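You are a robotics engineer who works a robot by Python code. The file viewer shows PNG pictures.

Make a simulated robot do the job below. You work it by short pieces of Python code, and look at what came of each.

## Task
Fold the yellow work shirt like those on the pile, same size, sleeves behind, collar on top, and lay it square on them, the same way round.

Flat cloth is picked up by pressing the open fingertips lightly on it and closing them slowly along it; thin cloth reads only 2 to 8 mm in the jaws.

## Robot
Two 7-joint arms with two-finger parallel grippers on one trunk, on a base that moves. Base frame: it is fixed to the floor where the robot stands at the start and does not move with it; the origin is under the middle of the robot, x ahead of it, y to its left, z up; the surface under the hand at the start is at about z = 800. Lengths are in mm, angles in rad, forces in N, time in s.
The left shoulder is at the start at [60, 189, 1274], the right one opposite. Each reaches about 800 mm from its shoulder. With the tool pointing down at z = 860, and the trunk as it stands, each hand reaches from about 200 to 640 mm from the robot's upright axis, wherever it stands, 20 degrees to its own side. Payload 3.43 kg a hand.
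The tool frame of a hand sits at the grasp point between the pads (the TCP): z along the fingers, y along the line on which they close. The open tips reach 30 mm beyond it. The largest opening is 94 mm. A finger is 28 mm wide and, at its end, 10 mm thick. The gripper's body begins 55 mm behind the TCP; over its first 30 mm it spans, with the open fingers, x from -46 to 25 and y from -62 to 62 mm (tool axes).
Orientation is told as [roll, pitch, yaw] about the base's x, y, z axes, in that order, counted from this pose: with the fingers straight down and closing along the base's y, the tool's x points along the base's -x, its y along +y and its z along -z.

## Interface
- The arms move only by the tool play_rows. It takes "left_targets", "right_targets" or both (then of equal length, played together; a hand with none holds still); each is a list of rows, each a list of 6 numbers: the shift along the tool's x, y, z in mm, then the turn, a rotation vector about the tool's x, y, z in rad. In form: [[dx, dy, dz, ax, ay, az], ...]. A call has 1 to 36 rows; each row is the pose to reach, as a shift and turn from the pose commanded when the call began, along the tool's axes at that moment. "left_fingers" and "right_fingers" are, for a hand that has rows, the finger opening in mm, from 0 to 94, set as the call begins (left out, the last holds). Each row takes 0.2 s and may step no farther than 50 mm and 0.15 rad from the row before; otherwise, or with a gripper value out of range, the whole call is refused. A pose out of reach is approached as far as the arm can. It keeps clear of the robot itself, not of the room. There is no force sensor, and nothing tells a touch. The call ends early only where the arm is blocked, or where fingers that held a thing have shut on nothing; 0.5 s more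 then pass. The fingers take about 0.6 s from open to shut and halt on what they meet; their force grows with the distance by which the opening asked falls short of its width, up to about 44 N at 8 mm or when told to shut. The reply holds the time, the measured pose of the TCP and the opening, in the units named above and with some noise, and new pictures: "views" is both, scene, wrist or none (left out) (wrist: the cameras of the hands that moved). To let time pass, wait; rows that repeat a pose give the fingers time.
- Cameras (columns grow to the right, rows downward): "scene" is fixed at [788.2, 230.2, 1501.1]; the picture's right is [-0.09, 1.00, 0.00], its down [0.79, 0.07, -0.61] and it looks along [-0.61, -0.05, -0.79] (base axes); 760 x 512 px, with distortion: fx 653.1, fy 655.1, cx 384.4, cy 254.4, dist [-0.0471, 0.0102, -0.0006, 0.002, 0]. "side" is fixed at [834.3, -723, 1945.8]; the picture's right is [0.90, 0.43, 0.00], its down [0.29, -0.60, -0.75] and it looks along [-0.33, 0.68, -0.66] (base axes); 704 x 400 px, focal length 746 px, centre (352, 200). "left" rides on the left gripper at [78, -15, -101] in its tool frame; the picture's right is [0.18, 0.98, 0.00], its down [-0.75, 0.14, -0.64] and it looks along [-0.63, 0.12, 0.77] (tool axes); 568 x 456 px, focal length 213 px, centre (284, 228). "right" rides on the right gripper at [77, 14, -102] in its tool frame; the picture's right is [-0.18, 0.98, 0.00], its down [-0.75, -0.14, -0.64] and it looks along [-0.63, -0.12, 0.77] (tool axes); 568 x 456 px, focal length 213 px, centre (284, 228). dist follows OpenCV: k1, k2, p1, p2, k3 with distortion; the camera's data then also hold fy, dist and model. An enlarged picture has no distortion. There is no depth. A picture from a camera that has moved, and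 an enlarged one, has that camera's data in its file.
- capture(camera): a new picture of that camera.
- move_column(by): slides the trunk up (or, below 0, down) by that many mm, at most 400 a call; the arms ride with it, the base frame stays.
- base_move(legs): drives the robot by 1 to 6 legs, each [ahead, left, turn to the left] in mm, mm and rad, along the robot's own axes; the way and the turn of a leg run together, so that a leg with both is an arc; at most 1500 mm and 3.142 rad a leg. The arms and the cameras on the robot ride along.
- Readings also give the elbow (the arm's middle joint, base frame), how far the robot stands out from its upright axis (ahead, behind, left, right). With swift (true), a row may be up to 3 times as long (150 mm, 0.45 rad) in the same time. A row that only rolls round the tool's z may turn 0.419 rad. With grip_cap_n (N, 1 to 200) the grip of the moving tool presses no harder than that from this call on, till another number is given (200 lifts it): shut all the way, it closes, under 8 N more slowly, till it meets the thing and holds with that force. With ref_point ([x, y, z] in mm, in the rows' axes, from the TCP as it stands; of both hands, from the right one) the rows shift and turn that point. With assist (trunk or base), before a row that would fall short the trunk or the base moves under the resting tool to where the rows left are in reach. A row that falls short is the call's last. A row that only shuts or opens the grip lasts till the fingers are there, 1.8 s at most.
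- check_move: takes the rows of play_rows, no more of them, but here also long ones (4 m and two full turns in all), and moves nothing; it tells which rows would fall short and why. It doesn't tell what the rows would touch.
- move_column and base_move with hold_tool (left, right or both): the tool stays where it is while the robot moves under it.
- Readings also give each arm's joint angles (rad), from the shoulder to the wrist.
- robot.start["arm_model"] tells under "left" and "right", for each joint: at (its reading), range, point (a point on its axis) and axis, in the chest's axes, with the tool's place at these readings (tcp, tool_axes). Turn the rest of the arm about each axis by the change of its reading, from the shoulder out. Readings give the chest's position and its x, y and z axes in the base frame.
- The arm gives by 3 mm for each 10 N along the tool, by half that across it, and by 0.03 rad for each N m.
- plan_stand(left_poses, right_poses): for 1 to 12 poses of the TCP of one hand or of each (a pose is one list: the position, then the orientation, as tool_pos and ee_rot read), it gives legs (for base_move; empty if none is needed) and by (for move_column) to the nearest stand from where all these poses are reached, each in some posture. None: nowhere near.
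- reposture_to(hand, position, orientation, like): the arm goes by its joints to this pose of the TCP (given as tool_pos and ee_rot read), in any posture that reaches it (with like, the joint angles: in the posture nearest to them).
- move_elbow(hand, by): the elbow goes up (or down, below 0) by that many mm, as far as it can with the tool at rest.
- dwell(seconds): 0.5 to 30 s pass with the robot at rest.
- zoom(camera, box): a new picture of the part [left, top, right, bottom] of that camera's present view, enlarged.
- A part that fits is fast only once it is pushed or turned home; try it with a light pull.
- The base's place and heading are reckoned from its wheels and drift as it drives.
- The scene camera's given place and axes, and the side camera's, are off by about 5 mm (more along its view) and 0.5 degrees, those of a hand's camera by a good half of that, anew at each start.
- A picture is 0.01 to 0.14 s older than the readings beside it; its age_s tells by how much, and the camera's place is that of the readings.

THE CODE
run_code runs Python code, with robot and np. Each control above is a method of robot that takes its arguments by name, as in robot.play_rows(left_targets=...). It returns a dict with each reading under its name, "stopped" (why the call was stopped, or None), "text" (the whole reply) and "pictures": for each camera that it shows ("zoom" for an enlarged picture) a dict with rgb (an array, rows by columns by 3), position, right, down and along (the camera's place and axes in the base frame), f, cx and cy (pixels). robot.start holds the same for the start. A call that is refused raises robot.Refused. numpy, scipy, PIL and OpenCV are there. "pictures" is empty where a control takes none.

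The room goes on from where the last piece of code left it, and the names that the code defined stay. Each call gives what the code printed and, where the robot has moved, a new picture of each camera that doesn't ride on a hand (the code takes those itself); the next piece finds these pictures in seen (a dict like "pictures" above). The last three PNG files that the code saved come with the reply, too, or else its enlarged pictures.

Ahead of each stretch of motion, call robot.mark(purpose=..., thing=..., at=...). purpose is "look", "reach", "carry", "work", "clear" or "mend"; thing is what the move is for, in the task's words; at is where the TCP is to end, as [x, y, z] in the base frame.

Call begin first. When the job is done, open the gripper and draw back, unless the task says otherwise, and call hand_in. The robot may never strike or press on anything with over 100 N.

Request:
begin()

```text
The code runs in /workdir/runs/start0.
time: 0.0
left_tool_pos: [290.0, 340.7, 1125.5]
left_ee_rot: [0.001, -0.004, 0.002]
left_grip_width: 93.9
left_joint angles: [0.581, 0.075, 0.415, 2.171, 0.002, 0.475, -0.581]
left_elbow: [158.0, 253.0, 1555.9]
right_tool_pos: [344.6, 39.5, 1094.7]
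right_ee_rot: [-0.006, 0.005, 0.0]
right_grip_width: 93.9
right_joint angles: [-0.675, 0.501, 0.152, 1.97, -0.002, 0.524, 0.677]
right_elbow: [216.1, -64.0, 1518.0]
trunk travel left (down, up): [-846.0, 144.0]
robot x, y, heading: [1.3, 1.9, 0.003]
stands out: [400.0, 230.0, 400.0, 280.0]
chest position: [1.2, 1.6, 1273.1]
chest axes: [[1.0, 0.0, -0.001], [0.0, 1.0, -0.0011], [0.001, 0.0011, 1.0]]
at 0 s; pictures: scene, side
```

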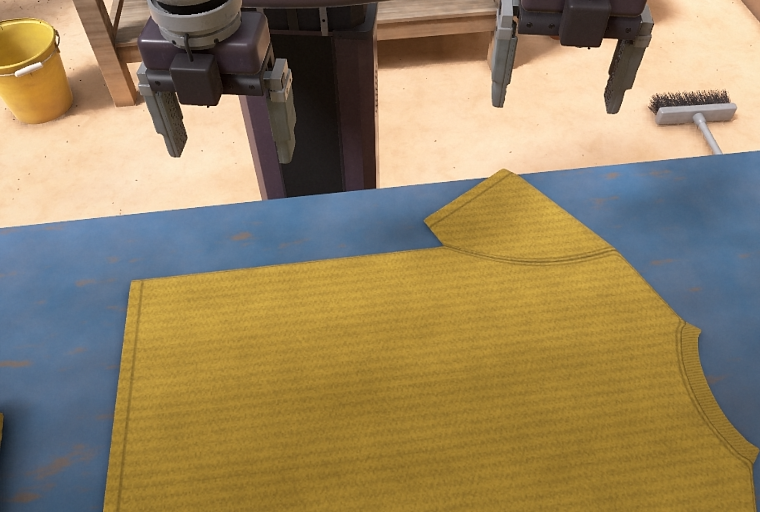

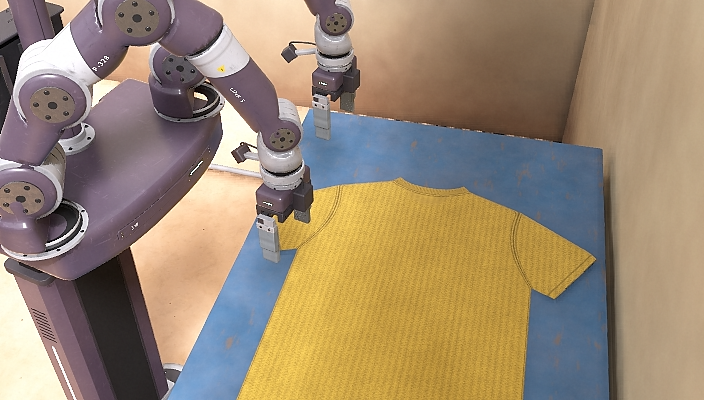

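```python
import numpy as np
from PIL import Image
print(robot.start.keys())
for k,v in robot.start.items():
    if k not in('pictures','text'): print(k,v)
P={}
for c in ['scene','side','left','right']:
    r=robot.capture(camera=c)
    p=r['pictures'][c]; P[c]=p
    print(c,{k:v for k,v in p.items() if k!='rgb'})
    if c in('left','right'): Image.fromarray(p['rgb']).resize((1136,912),Image.LANCZOS).save(f'{c}.png')
```

```text
dict_keys(['stopped', 'text', 'time', 'left_tool_pos', 'left_ee_rot', 'left_grip_width', 'left_joint angles', 'left_elbow', 'right_tool_pos', 'right_ee_rot', 'right_grip_width', 'right_joint angles', 'right_elbow', 'trunk travel left (down, up)', 'robot x, y, heading', 'stands out', 'chest position', 'chest axes', 'pictures', 'arm_model'])
stopped None
time 0.0
left_tool_pos [290.0, 340.7, 1125.5]
left_ee_rot [0.001, -0.004, 0.002]
left_grip_width 93.9
left_joint angles [0.581, 0.075, 0.415, 2.171, 0.002, 0.475, -0.581]
left_elbow [158.0, 253.0, 1555.9]
right_tool_pos [344.6, 39.5, 1094.7]
right_ee_rot [-0.006, 0.005, 0.0]
right_grip_width 93.9
right_joint angles [-0.675, 0.501, 0.152, 1.97, -0.002, 0.524, 0.677]
right_elbow [216.1, -64.0, 1518.0]
trunk travel left (down, up) [-846.0, 144.0]
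robot x, y, heading [1.3, 1.9, 0.003]
stands out [400.0, 230.0, 400.0, 280.0]
chest position [1.2, 1.6, 1273.1]
chest axes [[1.0, 0.0, -0.001], [0.0, 1.0, -0.0011], [0.001, 0.0011, 1.0]]
arm_model {'left': {'at': [0.58189, 0.0747, 0.41574, 2.17119, 0.00105, 0.47473, -0.58102], 'range': [[-2.25147, 2.25147], [-0.31416, 2.70526], [-0.45379, 1.65806], [0.03491, 2.56563], [-2.86234, 2.86234], [-2.00713, 0.95993], [-3.00197, 3.00197]], 'point': [[58.8, 187.5, -99.3], [58.7, 187.4, 0.7], [68.5, 193.8, 159.0], [156.4, 251.5, 282.9], [215.5, 290.5, 222.2], [286.6, 337.3, 59.2], [287.0, 337.6, -10.8]], 'axis': [[-0.001, -0.0011, 1.0], [-0.5496, 0.8354, 0.0004], [-0.5496, 0.8354, 0.0004], [-0.5496, 0.8354, 0.0004], [-0.3867, -0.2548, 0.8863], [-0.5503, 0.835, -0.0001], [-0.0057, -0.0037, 1.0]], 'slides': [False, False, False, False, False, False, False], 'tcp': [287.8, 338.1, -145.8], 'tool_axes': [[-1.0, -0.0017, -0.0057], [-0.0017, 1.0, 0.0037], [0.0057, 0.0037, -1.0]]}, 'right': {'at': [-0.67562, 0.50091, 0.15115, 1.97065, -0.00122, 0.52377, 0.67701], 'range': [[-2.25147, 2.25147], [-0.31416, 2.70526], [-0.45379, 1.65806], [0.03491, 2.56563], [-2.86234, 2.86234], [-2.00713, 0.95993], [-3.00197, 3.00197]], 'point': [[58.8, -190.1, -99.7], [58.7, -190.2, 0.3], [118.1, -142.7, 139.6], [214.7, -65.3, 244.9], [271.7, -19.6, 187.1], [343.0, 37.6, 27.5], [342.8, 37.4, -42.5]], 'axis': [[0.001, 0.0011, -1.0], [-0.6254, 0.7803, 0.0002], [-0.6254, 0.7803, 0.0002], [-0.6254, 0.7803, 0.0002], [0.3878, 0.311, -0.8677], [-0.6262, 0.7797, -0.0003], [-0.0026, -0.0025, -1.0]], 'slides': [False, False, False, False, False, False, False], 'tcp': [342.5, 37.1, -177.5], 'tool_axes': [[-1.0, 0.0004, 0.0026], [0.0004, 1.0, -0.0025], [-0.0026, -0.0025, -1.0]]}}
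scene {'position': array([ 788.2,  230.2, 1501.1]), 'right': array([-0.0852,  0.9964,  0.    ]), 'down': array([ 0.7879,  0.0674, -0.6122]), 'along': array([-0.6099, -0.0521, -0.7907]), 'f': 653.1, 'cx': 384.4, 'cy': 254.4, 'fy': 655.1, 'dist': array([-0.0471,  0.0102, -0.0006,  0.002 ,  0.    ]), 'model': 'radial', 'age_s': 0.042}
side {'position': array([ 834.3, -723. , 1945.8]), 'right': array([0.9012, 0.4334, 0.    ]), 'down': array([ 0.2866, -0.596 , -0.7501]), 'along': array([-0.3251,  0.676 , -0.6613]), 'f': 746.4, 'cx': 352.0, 'cy': 200.0, 'age_s': 0.026}
left {'position': array([ 211.8,  325.7, 1226.6]), 'right': array([-0.1866,  0.9824,  0.0021]), 'down': array([0.7513, 0.1413, 0.6447]), 'along': array([ 0.6331,  0.1219, -0.7645]), 'f': 212.7, 'cx': 284.0, 'cy': 228.0, 'age_s': 0.054}
right {'position': array([ 268.1,   54.7, 1197.1]), 'right': array([ 0.1839,  0.9829, -0.004 ]), 'down': array([ 0.7569, -0.139 ,  0.6386]), 'along': array([ 0.6271, -0.1205, -0.7695]), 'f': 212.7, 'cx': 284.0, 'cy': 228.0, 'age_s': 0.034}
at 0 s; pictures: left.png, right.png
```

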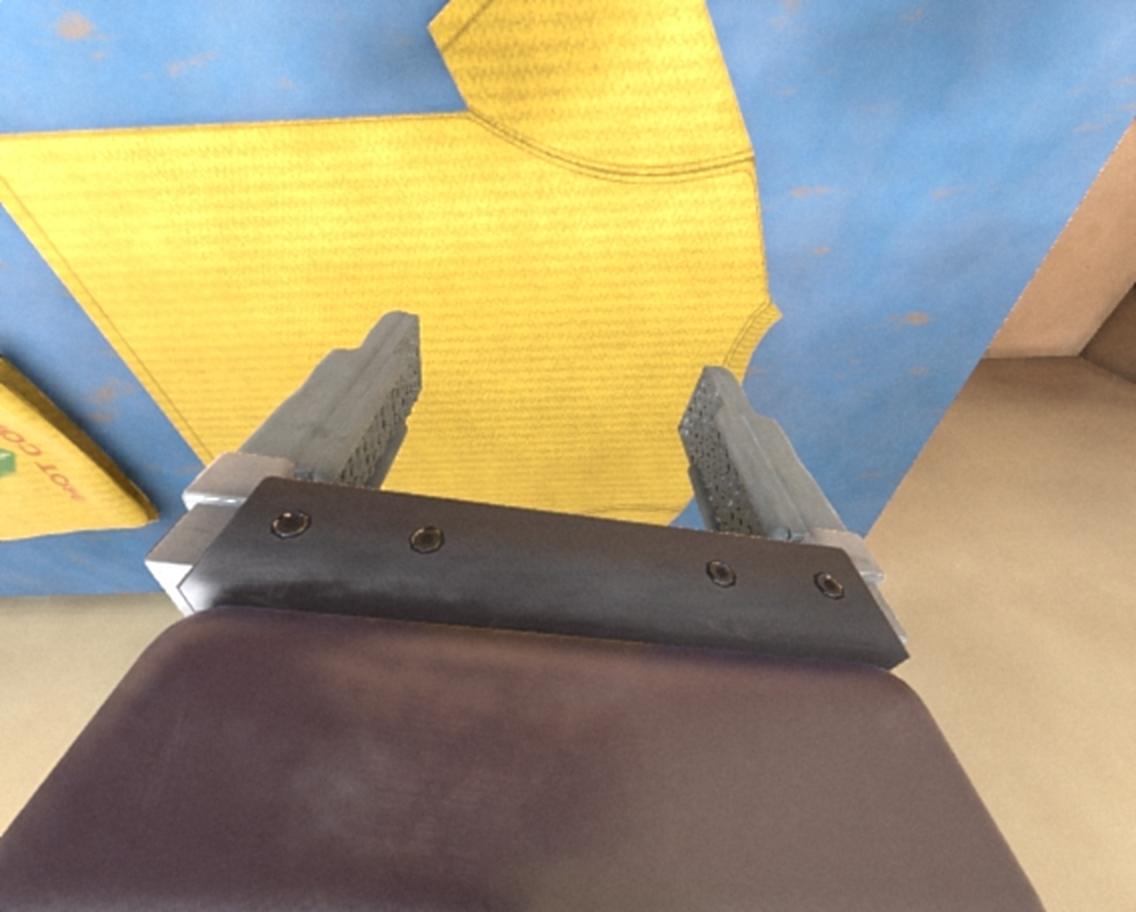

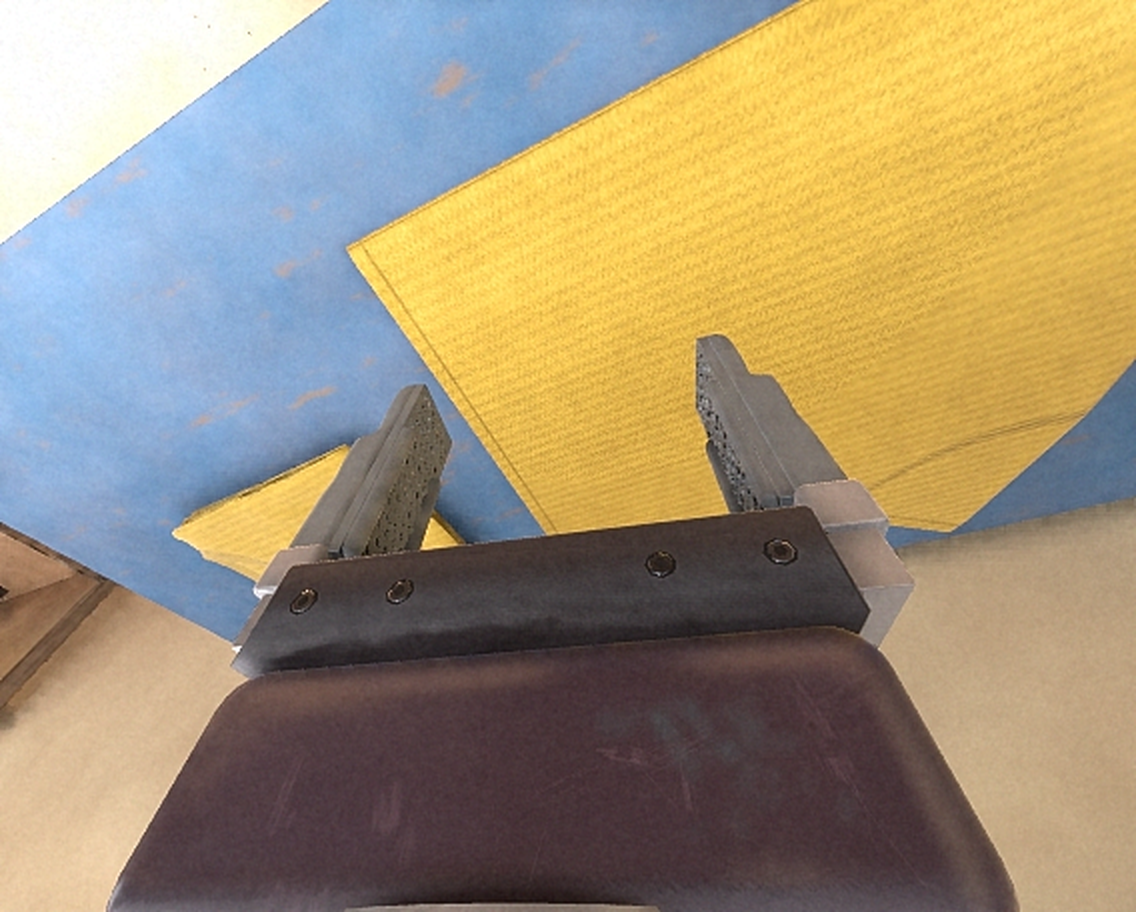

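```python
import cv2
from PIL import ImageDraw
def proj(p,X):
    X=np.asarray(X,float); d=X-p['position']
    x=d@p['right']; y=d@p['down']; z=d@p['along']
    z=np.where(z<1,np.nan,z)
    x=x/z;y=y/z
    if 'dist' in p and p['dist'] is not None:
        k1,k2,p1,p2,k3=p['dist']; r2=x*x+y*y
        s=1+k1*r2+k2*r2*r2+k3*r2**3
        x,y=x*s+2*p1*x*y+p2*(r2+2*x*x), y*s+p1*(r2+2*y*y)+2*p2*x*y
    return np.stack([p['cx']+p['f']*x,p['cy']+p.get('fy',p['f'])*y],-1)
def ray(p,u,v):
    x=(u-p['cx'])/p['f']; y=(v-p['cy'])/p.get('fy',p['f'])
    if 'dist' in p and p['dist'] is not None:
        q=cv2.undistortPoints(np.array([[[x,y]]],float),np.eye(3),np.array(p['dist']))[0,0]; x,y=q
    return p['along']+x*p['right']+y*p['down']
def hit(p,u,v,z=800):
    d=ray(p,u,v); t=(z-p['position'][2])/d[2]; return p['position']+t*d
def tri(obs):
    A=np.zeros((3,3));b=np.zeros(3)
    for p,u,v in obs:
        d=ray(p,u,v);d/=np.linalg.norm(d);M=np.eye(3)-np.outer(d,d);A+=M;b+=M@p['position']
    X=np.linalg.solve(A,b)
    return X,[np.round(proj(p,X)-[u,v],1) for p,u,v in obs]
def ortho(p,z=800,xr=(100,1100),yr=(-750,800),s=1.0,grid=100,name=None):
    # image: up = +x, left = +y
    xs=np.arange(xr[1],xr[0],-1/s); ys=np.arange(yr[1],yr[0],-1/s)
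    Y,X=np.meshgrid(ys,xs)
    uv=proj(p,np.stack([X,Y,np.full_like(X,z)],-1))
    uv=np.nan_to_num(uv,nan=-10).astype(np.float32)
    im=cv2.remap(p['rgb'],uv[...,0]-0.5,uv[...,1]-0.5,cv2.INTER_CUBIC)
    im=Image.fromarray(im)
    if grid:
        d=ImageDraw.Draw(im,'RGBA')
        for x in range(int(np.ceil(xr[0]/grid))*grid,int(xr[1])+1,grid):
            d.line([(0,(xr[1]-x)*s),(im.width,(xr[1]-x)*s)],fill=(255,255,255,80)); d.text((2,(xr[1]-x)*s),str(x),fill=(255,0,0,255))
        for y in range(int(np.ceil(yr[0]/grid))*grid,int(yr[1])+1,grid):
            d.line([((yr[1]-y)*s,0),((yr[1]-y)*s,im.height)],fill=(255,255,255,80)); d.text(((yr[1]-y)*s+2,2),str(y),fill=(255,0,0,255))
    if name: im.save(name)
    return im
P0=dict(P)
ims=[ortho(P[c],s=0.6,xr=(100,1200)) for c in P]
W=Image.new('RGB',(ims[0].width*2,ims[0].height*2))
for i,im in enumerate(ims): W.paste(im,((i%2)*im.width,(i//2)*im.height))
W.save('o.png')
r=robot.zoom(camera='left',box=[0,150,130,300]); Image.fromarray(r['pictures']['zoom']['rgb']).save('z1.png'); Z1=r['pictures']['zoom']
r=robot.zoom(camera='right',box=[70,190,250,310]); Image.fromarray(r['pictures']['zoom']['rgb']).save('z2.png'); Z2=r['pictures']['zoom']
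```

```text
at 0 s; pictures: o.png, z1.png, z2.png
```

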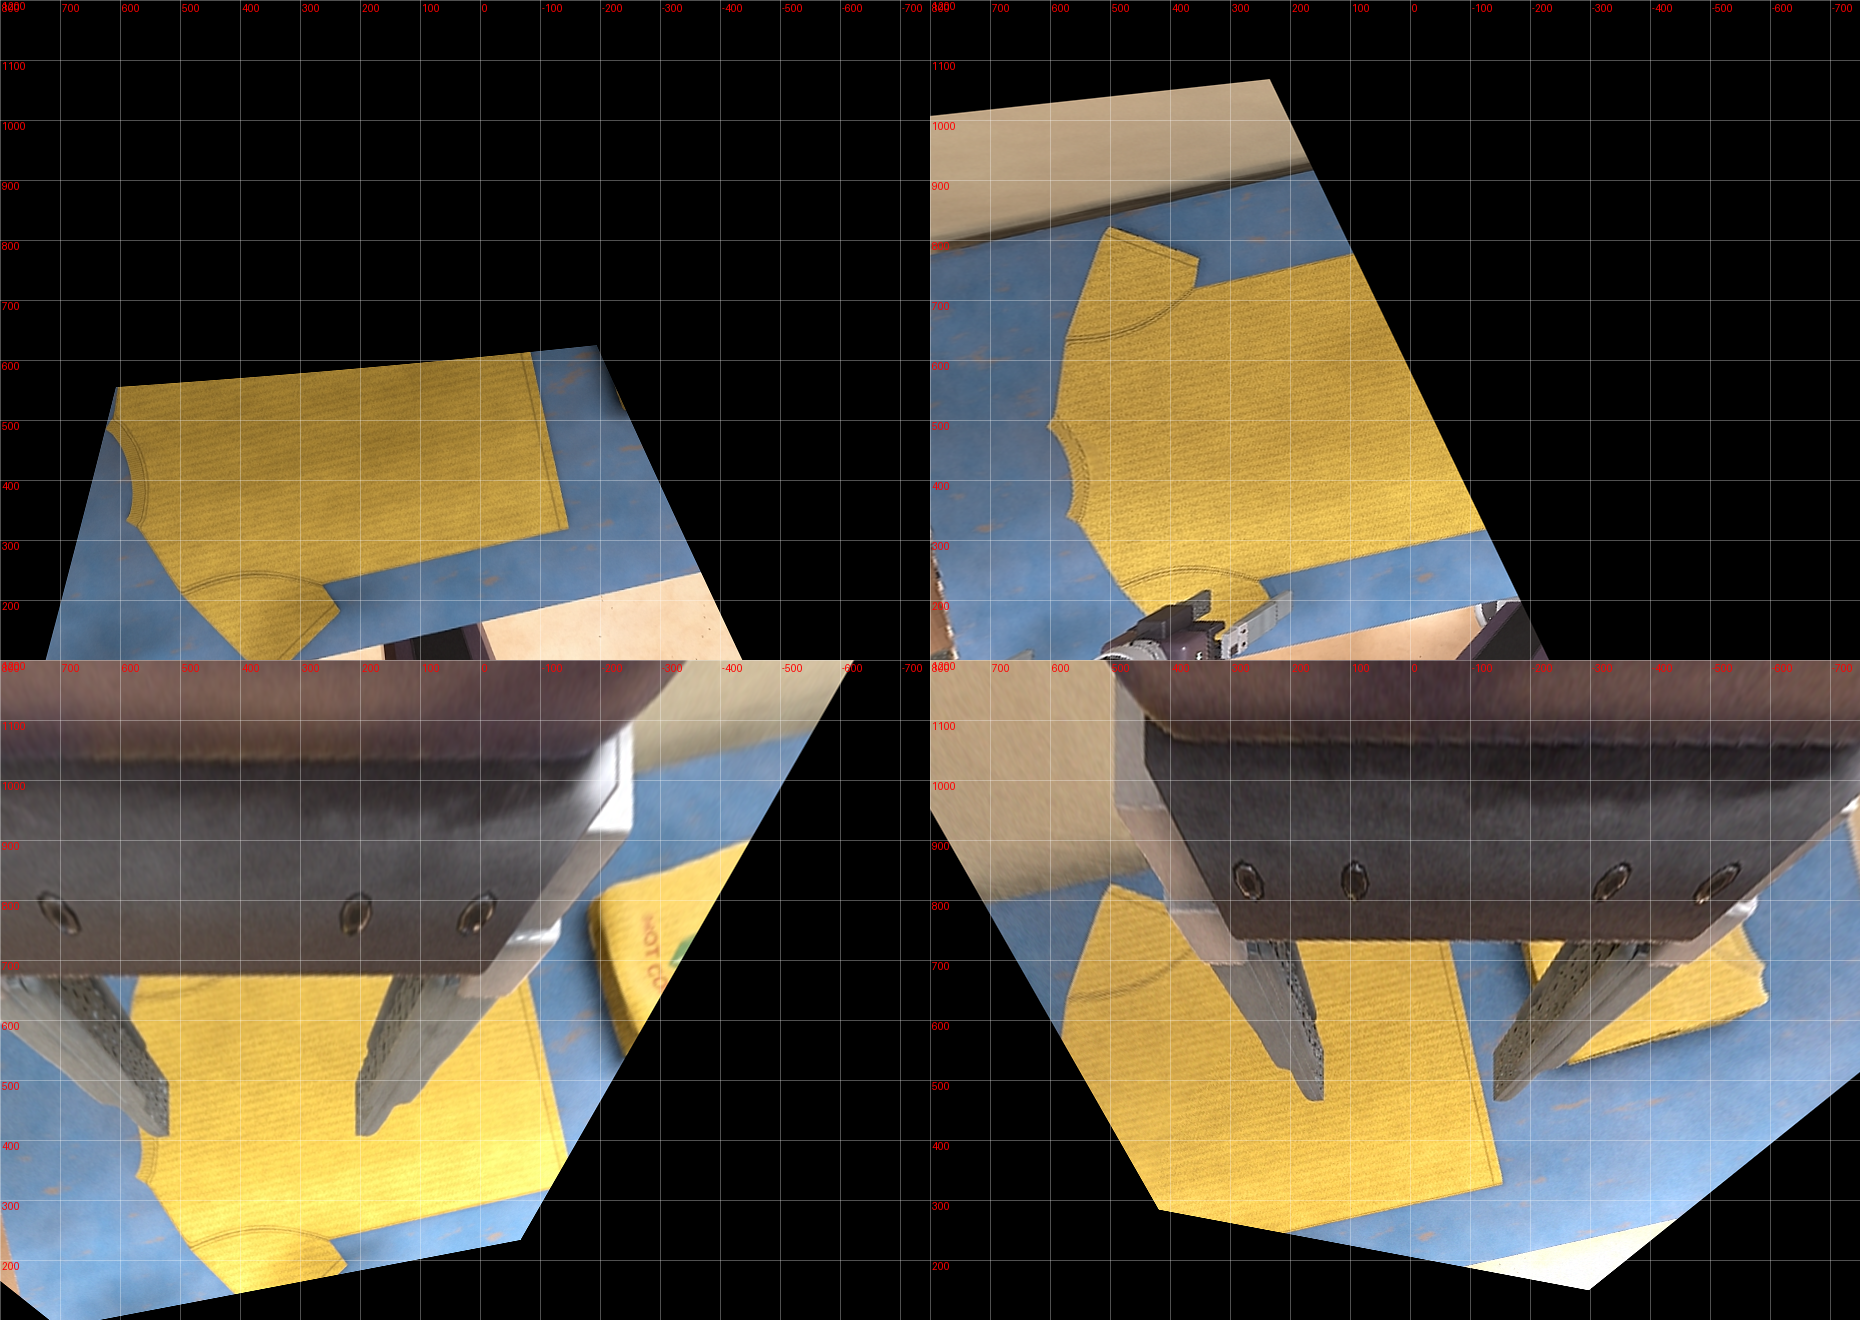

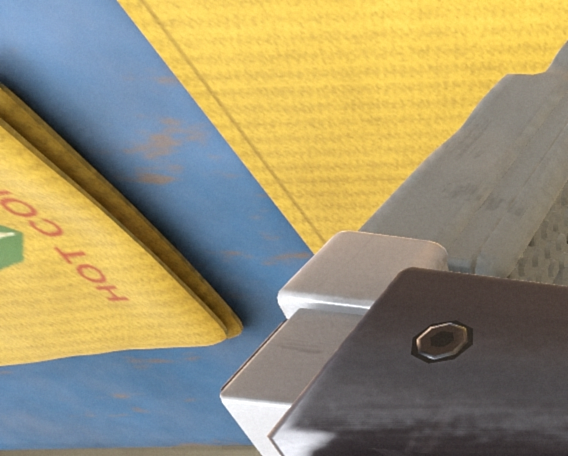

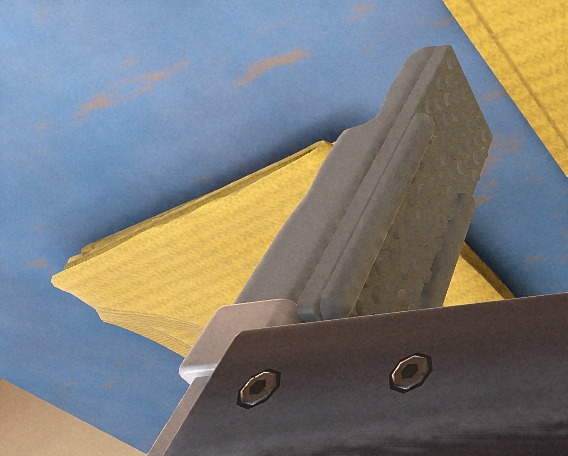

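```python
def Z(cam,box,name=None):
    r=robot.zoom(camera=cam,box=box); p=r['pictures']['zoom']
    if name: Image.fromarray(p['rgb']).save(name)
    return p
za=Z('scene',[600,290,760,500],'z1.png')
zb=Z('side',[370,150,620,320],'z2.png')
zc=Z('side',[0,200,320,400],'z3.png')
for z in (za,zb,zc): print(z['rgb'].shape,{k:v for k,v in z.items() if k!='rgb'})
```

```text
(511, 760, 3) {'position': array([ 788.2,  230.2, 1501.1]), 'right': array([-0.0852,  0.9964,  0.    ]), 'down': array([ 0.7879,  0.0674, -0.6122]), 'along': array([-0.6099, -0.0521, -0.7907]), 'f': 1559.4, 'cx': -185.6, 'cy': -85.3, 'age_s': 0.042}
(400, 704, 3) {'position': array([ 834.3, -723. , 1945.8]), 'right': array([0.9012, 0.4334, 0.    ]), 'down': array([ 0.2866, -0.596 , -0.7501]), 'along': array([-0.3251,  0.676 , -0.6613]), 'f': 1756.3, 'cx': 15.5, 'cy': 117.6, 'age_s': 0.026}
(400, 704, 3) {'position': array([ 834.3, -723. , 1945.8]), 'right': array([0.9012, 0.4334, 0.    ]), 'down': array([ 0.2866, -0.596 , -0.7501]), 'along': array([-0.3251,  0.676 , -0.6613]), 'f': 1492.8, 'cx': 704.0, 'cy': 0.0, 'age_s': 0.026}
at 0 s; pictures: z1.png, z2.png, z3.png
```

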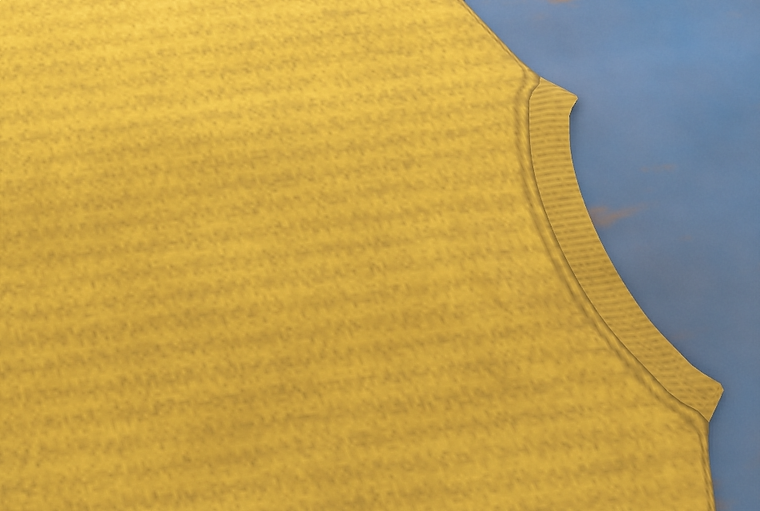

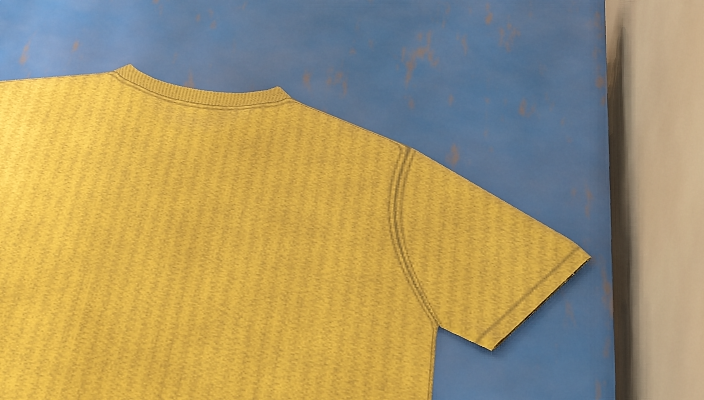

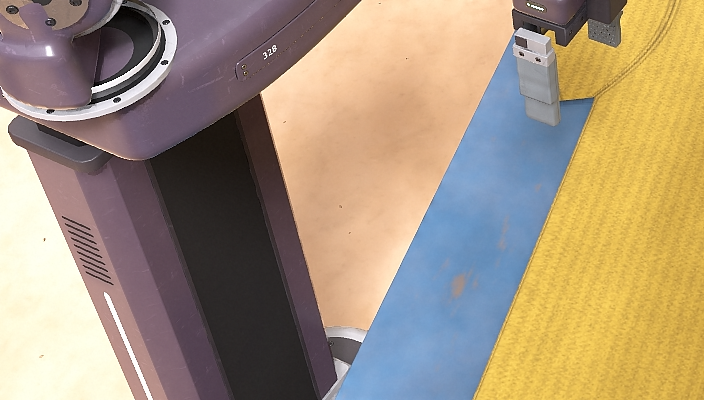

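```python
zd=Z('side',[520,240,620,305],'z1.png')
ze=Z('scene',[410,160,540,255],'z2.png')
zf=Z('scene',[0,380,130,512],'z3.png')
```

```text
at 0 s; pictures: z1.png, z2.png, z3.png
```

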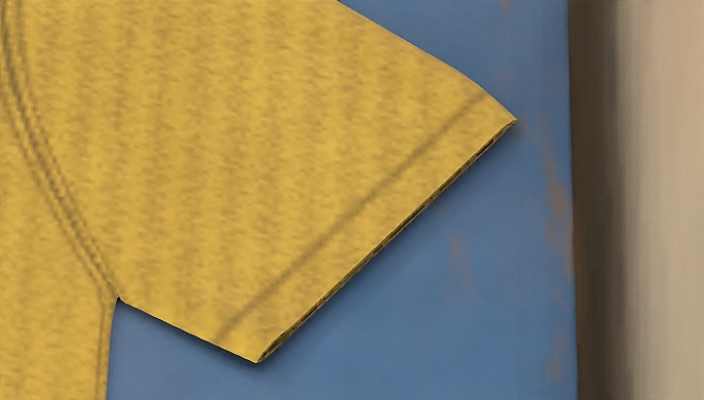

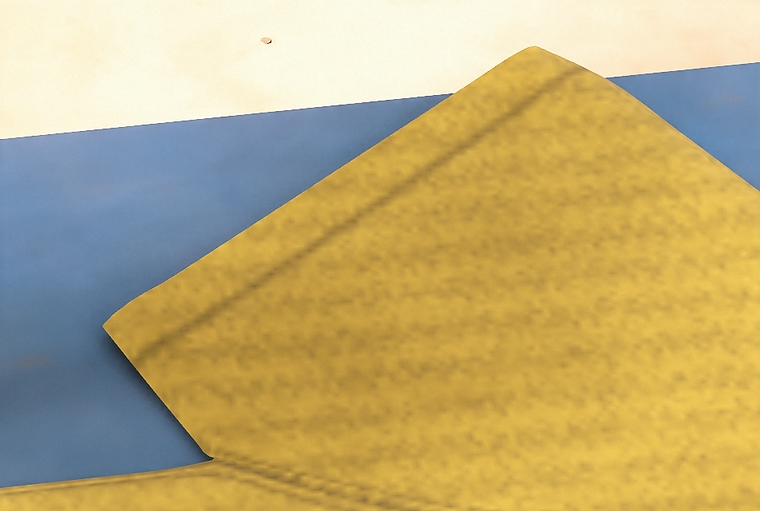

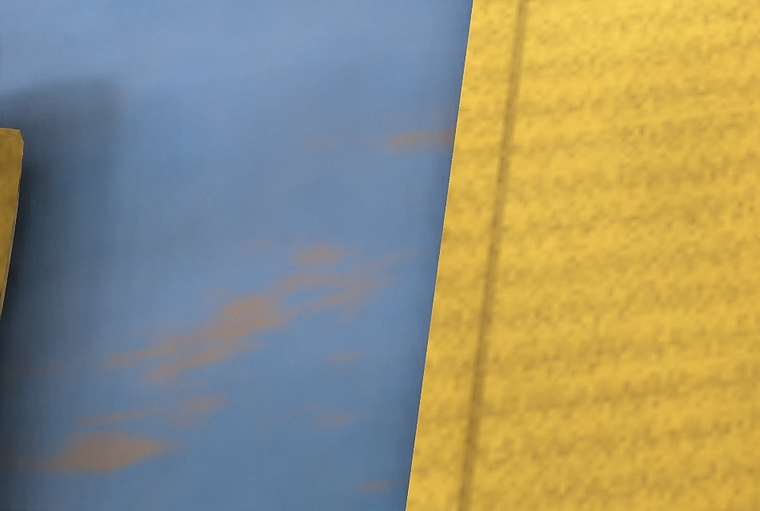

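```python
l1=Z('left',[190,0,410,177],'z1.png')
r1=Z('right',[80,10,290,215],'z2.png')
s1=Z('scene',[100,215,290,320],'z3.png')
```

```text
at 0 s; pictures: z1.png, z2.png, z3.png
```

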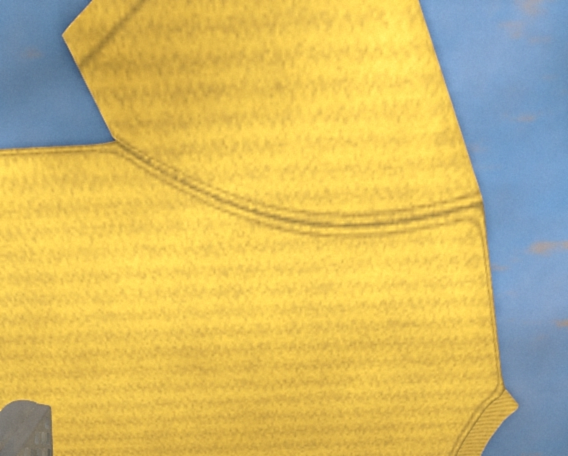

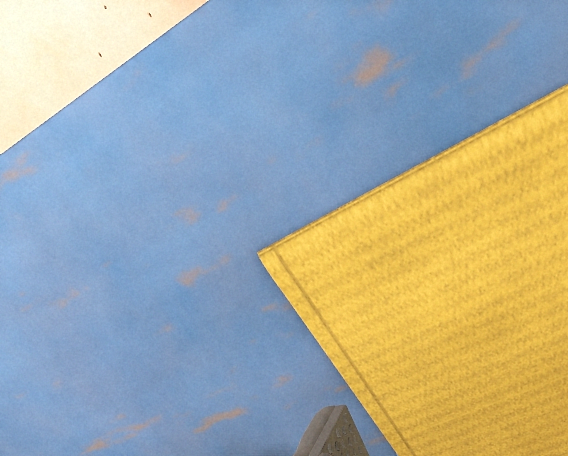

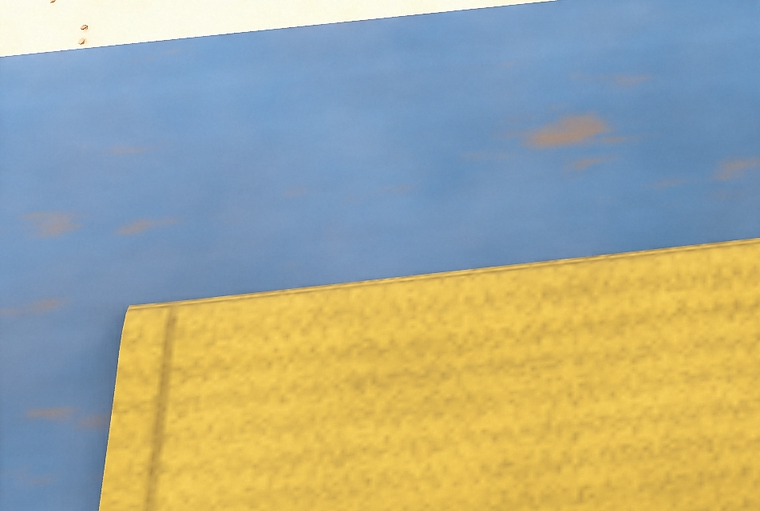

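```python
obs={
'NC':[('scene',za,577,98),('side',zb,130,65),('left',l1,519,406)],
'FC':[('scene',za,723,388),('side',zb,279,86)],
'NA':[('scene',ze,213,459),('side',zc,594,98),('left',l1,115,141)],
'NCuff':[('scene',ze,103,325),('left',l1,62,35)],
'NH':[('scene',s1,128,306),('right',r1,257,253)],
'rust':[('scene',s1,568,131),('side',zc,459,286),('right',r1,373,67),('left',P0['left'],36.5,12.5)],
'rust2':[('scene',s1,50,224),('right',r1,188,215)],
'rust3':[('scene',zf,112,452),('left',Z1,157,146)],
'NS':[('scene',P0['scene'],616,249),('side',P0['side'],340,184.5),('left',l1,481,199)],
}
for k,o in obs.items():
    X,res=tri([(p,u,v) for c,p,u,v in o]); print(k,X.round(1),res,[hit(p,u,v).round(0)[:2] for c,p,u,v in o])
```

```text
NC [338.  582.  797.1] [array([-16.7,   8.5]), array([ 0.7, -4.2]), array([ 7.2, -0.5])] [array([334., 590.]), array([341., 572.]), array([339., 575.])]
FC [479.2 636.3 776.3] [array([-0.9,  6.3]), array([-2. , -2.1])] [array([486., 624.]), array([489., 607.])]
NA [231.4 256.8 802.1] [array([-29.9,  13.2]), array([ 0.3, -4.5]), array([ 7.3, -1.7])] [array([225., 264.]), array([233., 253.]), array([233., 252.])]
NCuff [194.9 230.2 817.1] [array([-14.9,  -7.2]), array([8.3, 5.4])] [array([182., 234.]), array([193., 222.])]
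NH [ 325.2 -145.1  809.8] [array([-8.5, -2.6]), array([ 3.6, -1.2])] [array([ 320., -147.]), array([ 327., -153.])]
rust [238.1 -22.1 801.4] [array([-18.6,   9. ]), array([ 0.2, -3.2]), array([ 3.7, -6.8]), array([ 0.5, -0.2])] [array([232., -17.]), array([239., -25.]), array([241., -26.]), array([239., -24.])]
rust2 [ 293.  -182.8  808.1] [array([-6.5, -2.5]), array([ 3.2, -0.8])] [array([ 288., -185.]), array([ 294., -190.])]
rust3 [ 599.8 -188.3  771.3] [array([-3.4, -2.3]), array([2.3, 0.3])] [array([ 608., -171.]), array([ 575., -158.])]
NS [218.2 489.6 800.8] [array([-6.6,  3.2]), array([-0.5, -1.5]), array([10.8,  2. ])] [array([211., 500.]), array([221., 486.]), array([219., 483.])]
at 0 s; pictures: none, as the robot has not moved
```

```python
def tips(pos,w=94):
    out=[]
    for sy in(-1,1):
        for dy in (w/2,w/2+10):
            for dx in(-14,14):
                out.append(np.array(pos)+[dx,sy*dy,-30])
    return np.array(out)
def overlay(p,pts,name=None,col=(255,0,0)):
    im=Image.fromarray(p['rgb']); d=ImageDraw.Draw(im)
    for u,v in proj(p,pts):
        if np.isfinite(u): d.ellipse([u-2,v-2,u+2,v+2],outline=col)
    if name: im.save(name)
    return im
T=np.vstack([tips(robot.start['left_tool_pos']),tips(robot.start['right_tool_pos'])])
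g1=Z('scene',[130,60,310,180]); overlay(g1,T,'z1.png')
g2=Z('scene',[475,20,655,140]); overlay(g2,T,'z2.png')
g3=Z('side',[220,90,400,270]); overlay(g3,T,'z3.png')
```

```text
at 0 s; pictures: z1.png, z2.png, z3.png
```

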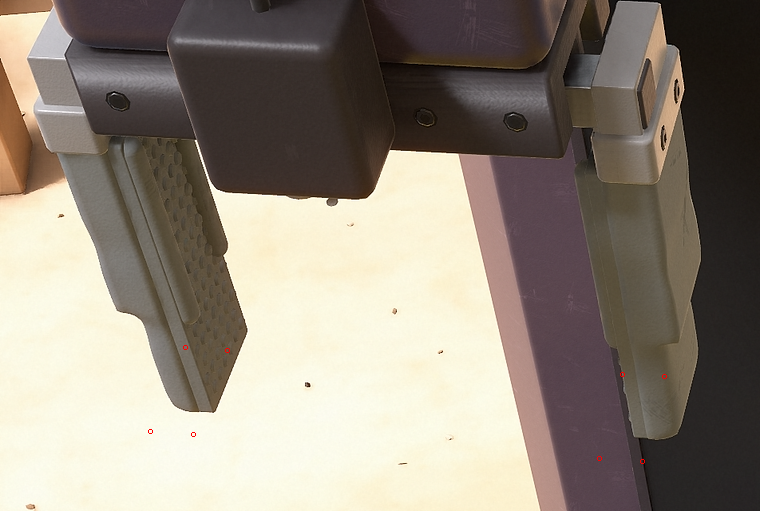

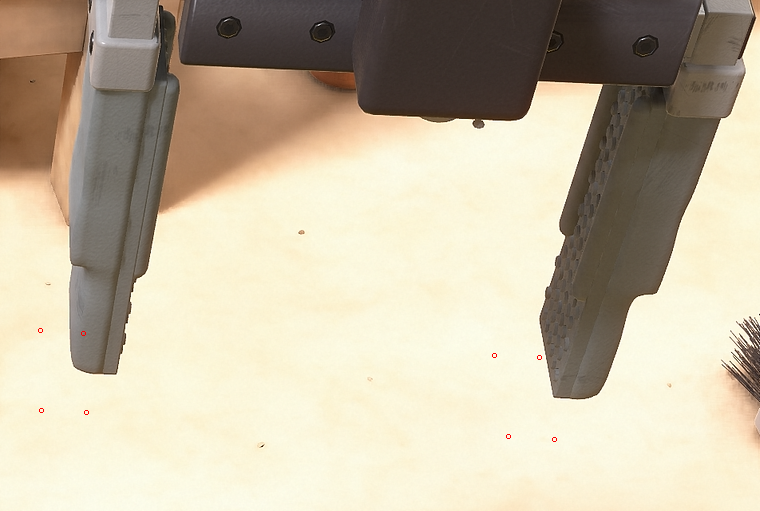

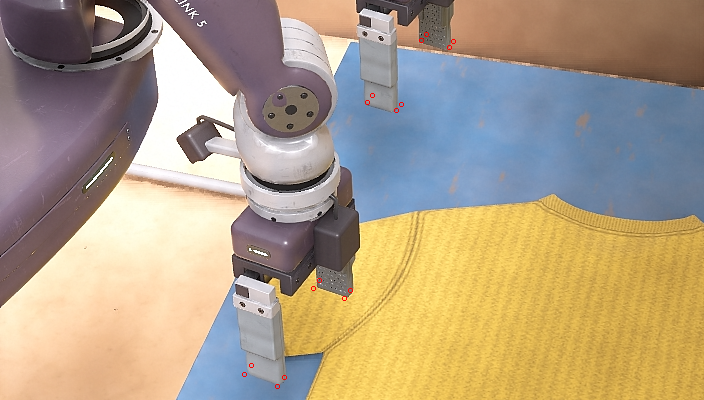

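```python
from scipy.optimize import least_squares
from scipy.spatial.transform import Rotation as Rot
def corr(p,d):
    R=Rot.from_rotvec(d[3:]).as_matrix(); q=dict(p)
    # correction in camera axes
    B=np.stack([p['right'],p['down'],p['along']],1)
    B2=B@R; q['right'],q['down'],q['along']=B2.T; q['position']=p['position']+B@d[:3]; return q
RP=np.array(robot.start['right_tool_pos']);LP=np.array(robot.start['left_tool_pos'])
known=[('scene',g1,214,411,'r',RP+[14,-47,-30]),('scene',g1,247,331,'r',RP+[-14,-47,-30]),('scene',g1,632,437,'r',RP+[14,47,-30]),
('scene',g2,117,374,'l',LP+[14,-47,-30]),('scene',g2,554,397,'l',LP+[14,47,-30]),('scene',g2,540,316,'l',LP+[-14,47,-30]),
('side',g3,317,287,'r',RP+[-14,47,-30]),('side',g3,352,297,'r',RP+[14,47,-30]),('side',g3,419,43,'l',LP+[-14,47,-30]),('side',g3,450,52,'l',LP+[14,47,-30]),
('right',P0['right'],426/2,385/2,'r',RP+[-14,-47,-30]),('right',P0['right'],453/2,440/2,'r',RP+[14,-47,-30]),('right',P0['right'],697/2,338/2,'r',RP+[-14,47,-30]),('right',P0['right'],697/2,400/2,'r',RP+[14,47,-30]),
('left',P0['left'],419/2,315/2,'l',LP+[-14,-47,-30]),('left',P0['left'],422/2,382/2,'l',LP+[14,-47,-30]),('left',P0['left'],705/2,367/2,'l',LP+[-14,47,-30]),('left',P0['left'],679/2,429/2,'l',LP+[14,47,-30])]
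obs['FS']=[('side',zb,413,149),('right',P0['right'],1092/2,409/2)]
obs['FT']=[('side',zb,591,259),('right',P0['right'],955/2,532/2)]
obs.pop('FS');
cams=['scene','side','left','right']; keys=list(obs)
def unpack(x):
    C={c:x[6*i:6*i+6] for i,c in enumerate(cams)}; H={'l':x[24:27],'r':x[27:30]}; z0=x[30]
    X={k:x[31+3*i:34+3*i] for i,k in enumerate(keys)}; return C,H,z0,X
def cc(c,p,C,H):
    q=corr(p,C[c])
    if c in('left','right'): q['position']=q['position']+H[c[0]]
    return q
def f(x):
    C,H,z0,X=unpack(x); r=[]
    for c in cams:
        s=1 if c in('scene','side') else .6
        r+=list(C[c][:3]/(np.array([4,4,6])*s))+list(C[c][3:]/(0.007*s))
    for h in H: r+=list(H[h]/2.5)
    for k in keys:
        r.append((X[k][2]-z0-(0 if k.startswith('rust') else 5))/(0.5 if k.startswith('rust') else 2.5))
        for c,p,u,v in obs[k]:
            r+=list((proj(cc(c,p,C,H),X[k])-[u,v])/(0.6*p['f']/P0[c]['f']))
    for c,p,u,v,h,Y in known:
        r+=list((proj(cc(c,p,C,H),Y+H[h])-[u,v])/(1.2*p['f']/P0[c]['f']))
    return np.array(r)
x0=np.concatenate([np.zeros(30),[800]]+[hit(*obs[k][0][1:]) for k in keys])
sol=least_squares(f,x0,loss='soft_l1'); C,H,z0,X=unpack(sol.x)
cov=np.linalg.inv(sol.jac.T@sol.jac)
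print(sol.cost,z0,cov[30,30]**.5,H)
for c in cams: print(c,C[c][:3].round(1),np.degrees(C[c][3:]).round(2))
for k in keys: print(k,X[k].round(1))
print(np.round(sol.fun[30:],1))
```

```text
35.65043571884387 797.696153062207 2.902360849868542 {'l': array([-1.82310752, -1.20758584, -0.2095761 ]), 'r': array([3.28444277, 2.48663969, 0.91690583])}
scene [-1.7  1.1 11.4] [-0.36 -0.47 -0.06]
side [-0.8 -0.8 -0.8] [ 0.03  0.06 -0.45]
left [2.8 3.1 4.1] [-0.11 -0.17  0.02]
right [ 1.3 -1.9 -1.5] [ 0.03 -0.05 -0.07]
NC [341.4 573.3 802.5]
FC [489.9 607.2 803.3]
NA [236.  254.3 802. ]
NCuff [196.3 224.9 804. ]
NH [ 328.  -149.5  801.1]
rust [241.1 -22.8 797.9]
rust2 [ 294.9 -189.   797.6]
rust3 [ 610.2 -174.   797.5]
NS [222.7 483.5 802.9]
FT [824.1 505.8 802.8]
[-0.1  0.3 -0.1  0.  -0.  -0.5 -0.2  0.3  0.1 -0.2  0.1  0.6 -0.3 -0.3
  0.3  1.1 -0.9 -0.2 -0.6  0.5  0.1  0.3 -0.  -0.2 -0.6 -0.1 -0.3  0.1
  0.2  0.5 -0.5  0.7 -0.   0.1 -0.1 -0.2  0.6 -0.4 -0.1  0.  -0.3  0.1
  0.2 -0.3  0.1 -0.2 -0.4 15.7  0.1 -0.2 -0.1 -0.4  0.7  0.6  0.5  0.
  0.1 -0.3 -0.3 -0.2  0.1  0.4  0.4 -0.7 -0.7  0.3  0.8  0.  -0.1  0.2
 -0.2 -0.1  0.1  0.1 -1.1  0.4  0.2 -0.4 -0.9 -0.8 -0.1 -1.9  0.3  0.9
  0.2 -1.5 -0.1  2.4  0.5 -0.1  0.5  3.6 -0.2 -0.9 -1.3  0.4]
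at 0 s; pictures: none, as the robot has not moved
```

```python
obs.pop('rust3'); keys=list(obs)
x0=np.concatenate([np.zeros(30),[800]]+[hit(*obs[k][0][1:]) for k in keys])
sol=least_squares(f,x0,loss='soft_l1'); C,H,z0,X=unpack(sol.x)
print(sol.cost,z0,H)
for c in cams: print(c,C[c][:3].round(1),np.degrees(C[c][3:]).round(2))
for k in keys: print(k,X[k].round(1))
def fix(c,p): return corr(p,C[c])
def fixH(c,p): return cc(c,p,C,H)
S=fix('scene',P0['scene']);D=fix('side',P0['side'])
e1=hit(S,0,227.5,z0);e2=hit(S,760,151,z0); print(e1,e2,np.degrees(np.arctan2(e1[0]-e2[0],e2[1]-e1[1])))
e3=hit(D,603,149,z0);e4=hit(D,609,400,z0); print(e3,e4,np.degrees(np.arctan2(e4[0]-e3[0],e3[1]-e4[1])))
a=X['NH'];b=X['NA'];print('near side',np.degrees(np.arctan2(a[0]-b[0],b[1]-a[1])))
a=hit(D,525,400,803);b=hit(fix('side',zb),438,326,803);print('far side',a,b,np.degrees(np.arctan2(a[0]-b[0],b[1]-a[1])))
```

```text
19.91642855606931 797.2574693971785 {'l': array([-1.83613847, -1.16789666, -0.11168393]), 'r': array([3.09395998, 2.61725997, 0.78062546])}
scene [-1.8  1.1 11.2] [-0.35 -0.44 -0.08]
side [-0.8 -0.7 -1.2] [ 0.03  0.05 -0.45]
left [2.4 3.4 4.7] [ 0.06 -0.06  0.12]
right [ 1.2 -1.9 -1.5] [ 0.07 -0.03 -0.06]
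NC [340.8 574.1 801.9]
FC [489.6 608.1 802.8]
NA [235.3 254.7 801.3]
NCuff [195.5 225.2 803.3]
NH [ 327.7 -149.5  800.5]
rust [240.5 -22.5 797.4]
rust2 [ 294.5 -188.9  797.2]
NS [221.9 484.3 802.3]
FT [824.  506.3 802.4]
[ 254.2344352  -370.27013351  797.2574694 ] [  5.50499119 732.72557111 797.2574694 ] 12.70784145216605
[754.04149424 912.40069812 797.2574694 ] [919.09546172 170.60929193 797.2574694 ] 12.544369264310953
near side 12.8779759180382
far side [784.04103398  99.93428043 803.        ] [721.68594455 364.33952916 803.        ] 13.269691577938486
at 0 s; pictures: none, as the robot has not moved
```

```python
TH=np.radians(12.8)
U=np.array([np.cos(TH),np.sin(TH),0]);V=np.array([-np.sin(TH),np.cos(TH),0])
def T2B(u,v,z): return u*U+v*V+np.array([0,0,z])
def B2T(X): X=np.asarray(X); return np.array([X@U,X@V,X[2]])
def orthoT(p,z=802,ur=(100,1000),vr=(-800,650),s=1.0,grid=100,name=None):
    us=np.arange(ur[1],ur[0],-1/s); vs=np.arange(vr[1],vr[0],-1/s)
    Vv,Uu=np.meshgrid(vs,us)
    Xw=Uu[...,None]*U+Vv[...,None]*V+np.array([0,0,z])
    ps=p if isinstance(p,list) else [p]
    out=None
    for q in ps:
        uv=np.nan_to_num(proj(q,Xw),nan=-10).astype(np.float32)
        im=cv2.remap(q['rgb'],uv[...,0]-0.5,uv[...,1]-0.5,cv2.INTER_CUBIC)
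        ok=(uv[...,0]>1)&(uv[...,1]>1)&(uv[...,0]<q['rgb'].shape[1]-1)&(uv[...,1]<q['rgb'].shape[0]-1)
        if out is None: out=im*ok[...,None]
        else: out=np.where(ok[...,None],im,out)
    im=Image.fromarray(out.astype(np.uint8))
    if grid:
        d=ImageDraw.Draw(im,'RGBA')
        for x in range(int(np.ceil(ur[0]/grid))*grid,int(ur[1])+1,grid):
            d.line([(0,(ur[1]-x)*s),(im.width,(ur[1]-x)*s)],fill=(255,255,255,70)); d.text((2,(ur[1]-x)*s),str(x),fill=(255,0,0,255))
        for y in range(int(np.ceil(vr[0]/grid))*grid,int(vr[1])+1,grid):
            d.line([((vr[1]-y)*s,0),((vr[1]-y)*s,im.height)],fill=(255,255,255,70)); d.text(((vr[1]-y)*s+2,2),str(y),fill=(255,0,0,255))
    if name: im.save(name)
    return im
orthoT([D,S],name='o.png')
for k in keys: print(k,B2T(X[k]).round(0))
print('edges',B2T(e1),B2T(e2),B2T(e3),B2T(e4))
print('far armpit',B2T(hit(fix('side',zb),438,326,802)),'far cuff',B2T(hit(fix('side',zb),492,350,802)),'FS',B2T(hit(fix('side',zb),413,149,802)),'neck',B2T(hit(fix('side',zb),292,99,802)),B2T(hit(fix('side',zb),113,72,802)))
print('near tip',B2T(hit(fix('scene',ze),532,45,800)), 'hem',B2T(hit(fix('scene',zf),406,511,802)),B2T(hit(fixH('left',Z1),310,258,802)))
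a=orthoT(fixH('left',Z1),z=825,ur=(350,850),vr=(-780,-200),s=1.5,grid=50)
b=orthoT(fixH('right',Z2),z=825,ur=(350,850),vr=(-780,-200),s=1.5,grid=50)
W=Image.new('RGB',(a.width*2,a.height));W.paste(a,(0,0));W.paste(b,(a.width,0));W.save('o2.png')
print(tri([(fix('scene',zf),20,130),(fixH('right',Z2),331,145)]))
```

```text
NC [460. 484. 802.]
FC [612. 485. 803.]
NA [286. 196. 801.]
NCuff [241. 176. 803.]
NH [ 286. -218.  801.]
rust [230. -75. 797.]
rust2 [ 245. -249.  797.]
NS [324. 423. 802.]
FT [916. 311. 802.]
edges [ 165.88375353 -417.39393877  797.2574694 ] [167.70243806 713.29724502 797.2574694 ] [937.44408013 722.67019145 797.2574694 ] [934.05357835 -37.25467785 797.2574694 ]
far armpit [784.58559442 196.3460734  802.        ] far cuff [831.23991235 179.2336209  802.        ] FS [749.21863763 423.051732   802.        ] neck [626.72168943 469.81799831 802.        ] [444.73457443 469.15583838 802.        ]
near tip [154.11470922 310.75880729 800.        ] hem [ 585.55868718 -219.32839829  802.        ] [ 642.59644856 -225.79742299  802.        ]
(array([ 523.85135507, -241.96069546,  809.91987995]), [array([-22.6,  -8.6]), array([ 9.2, -3.6])])
at 0 s; pictures: o.png, o2.png
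```

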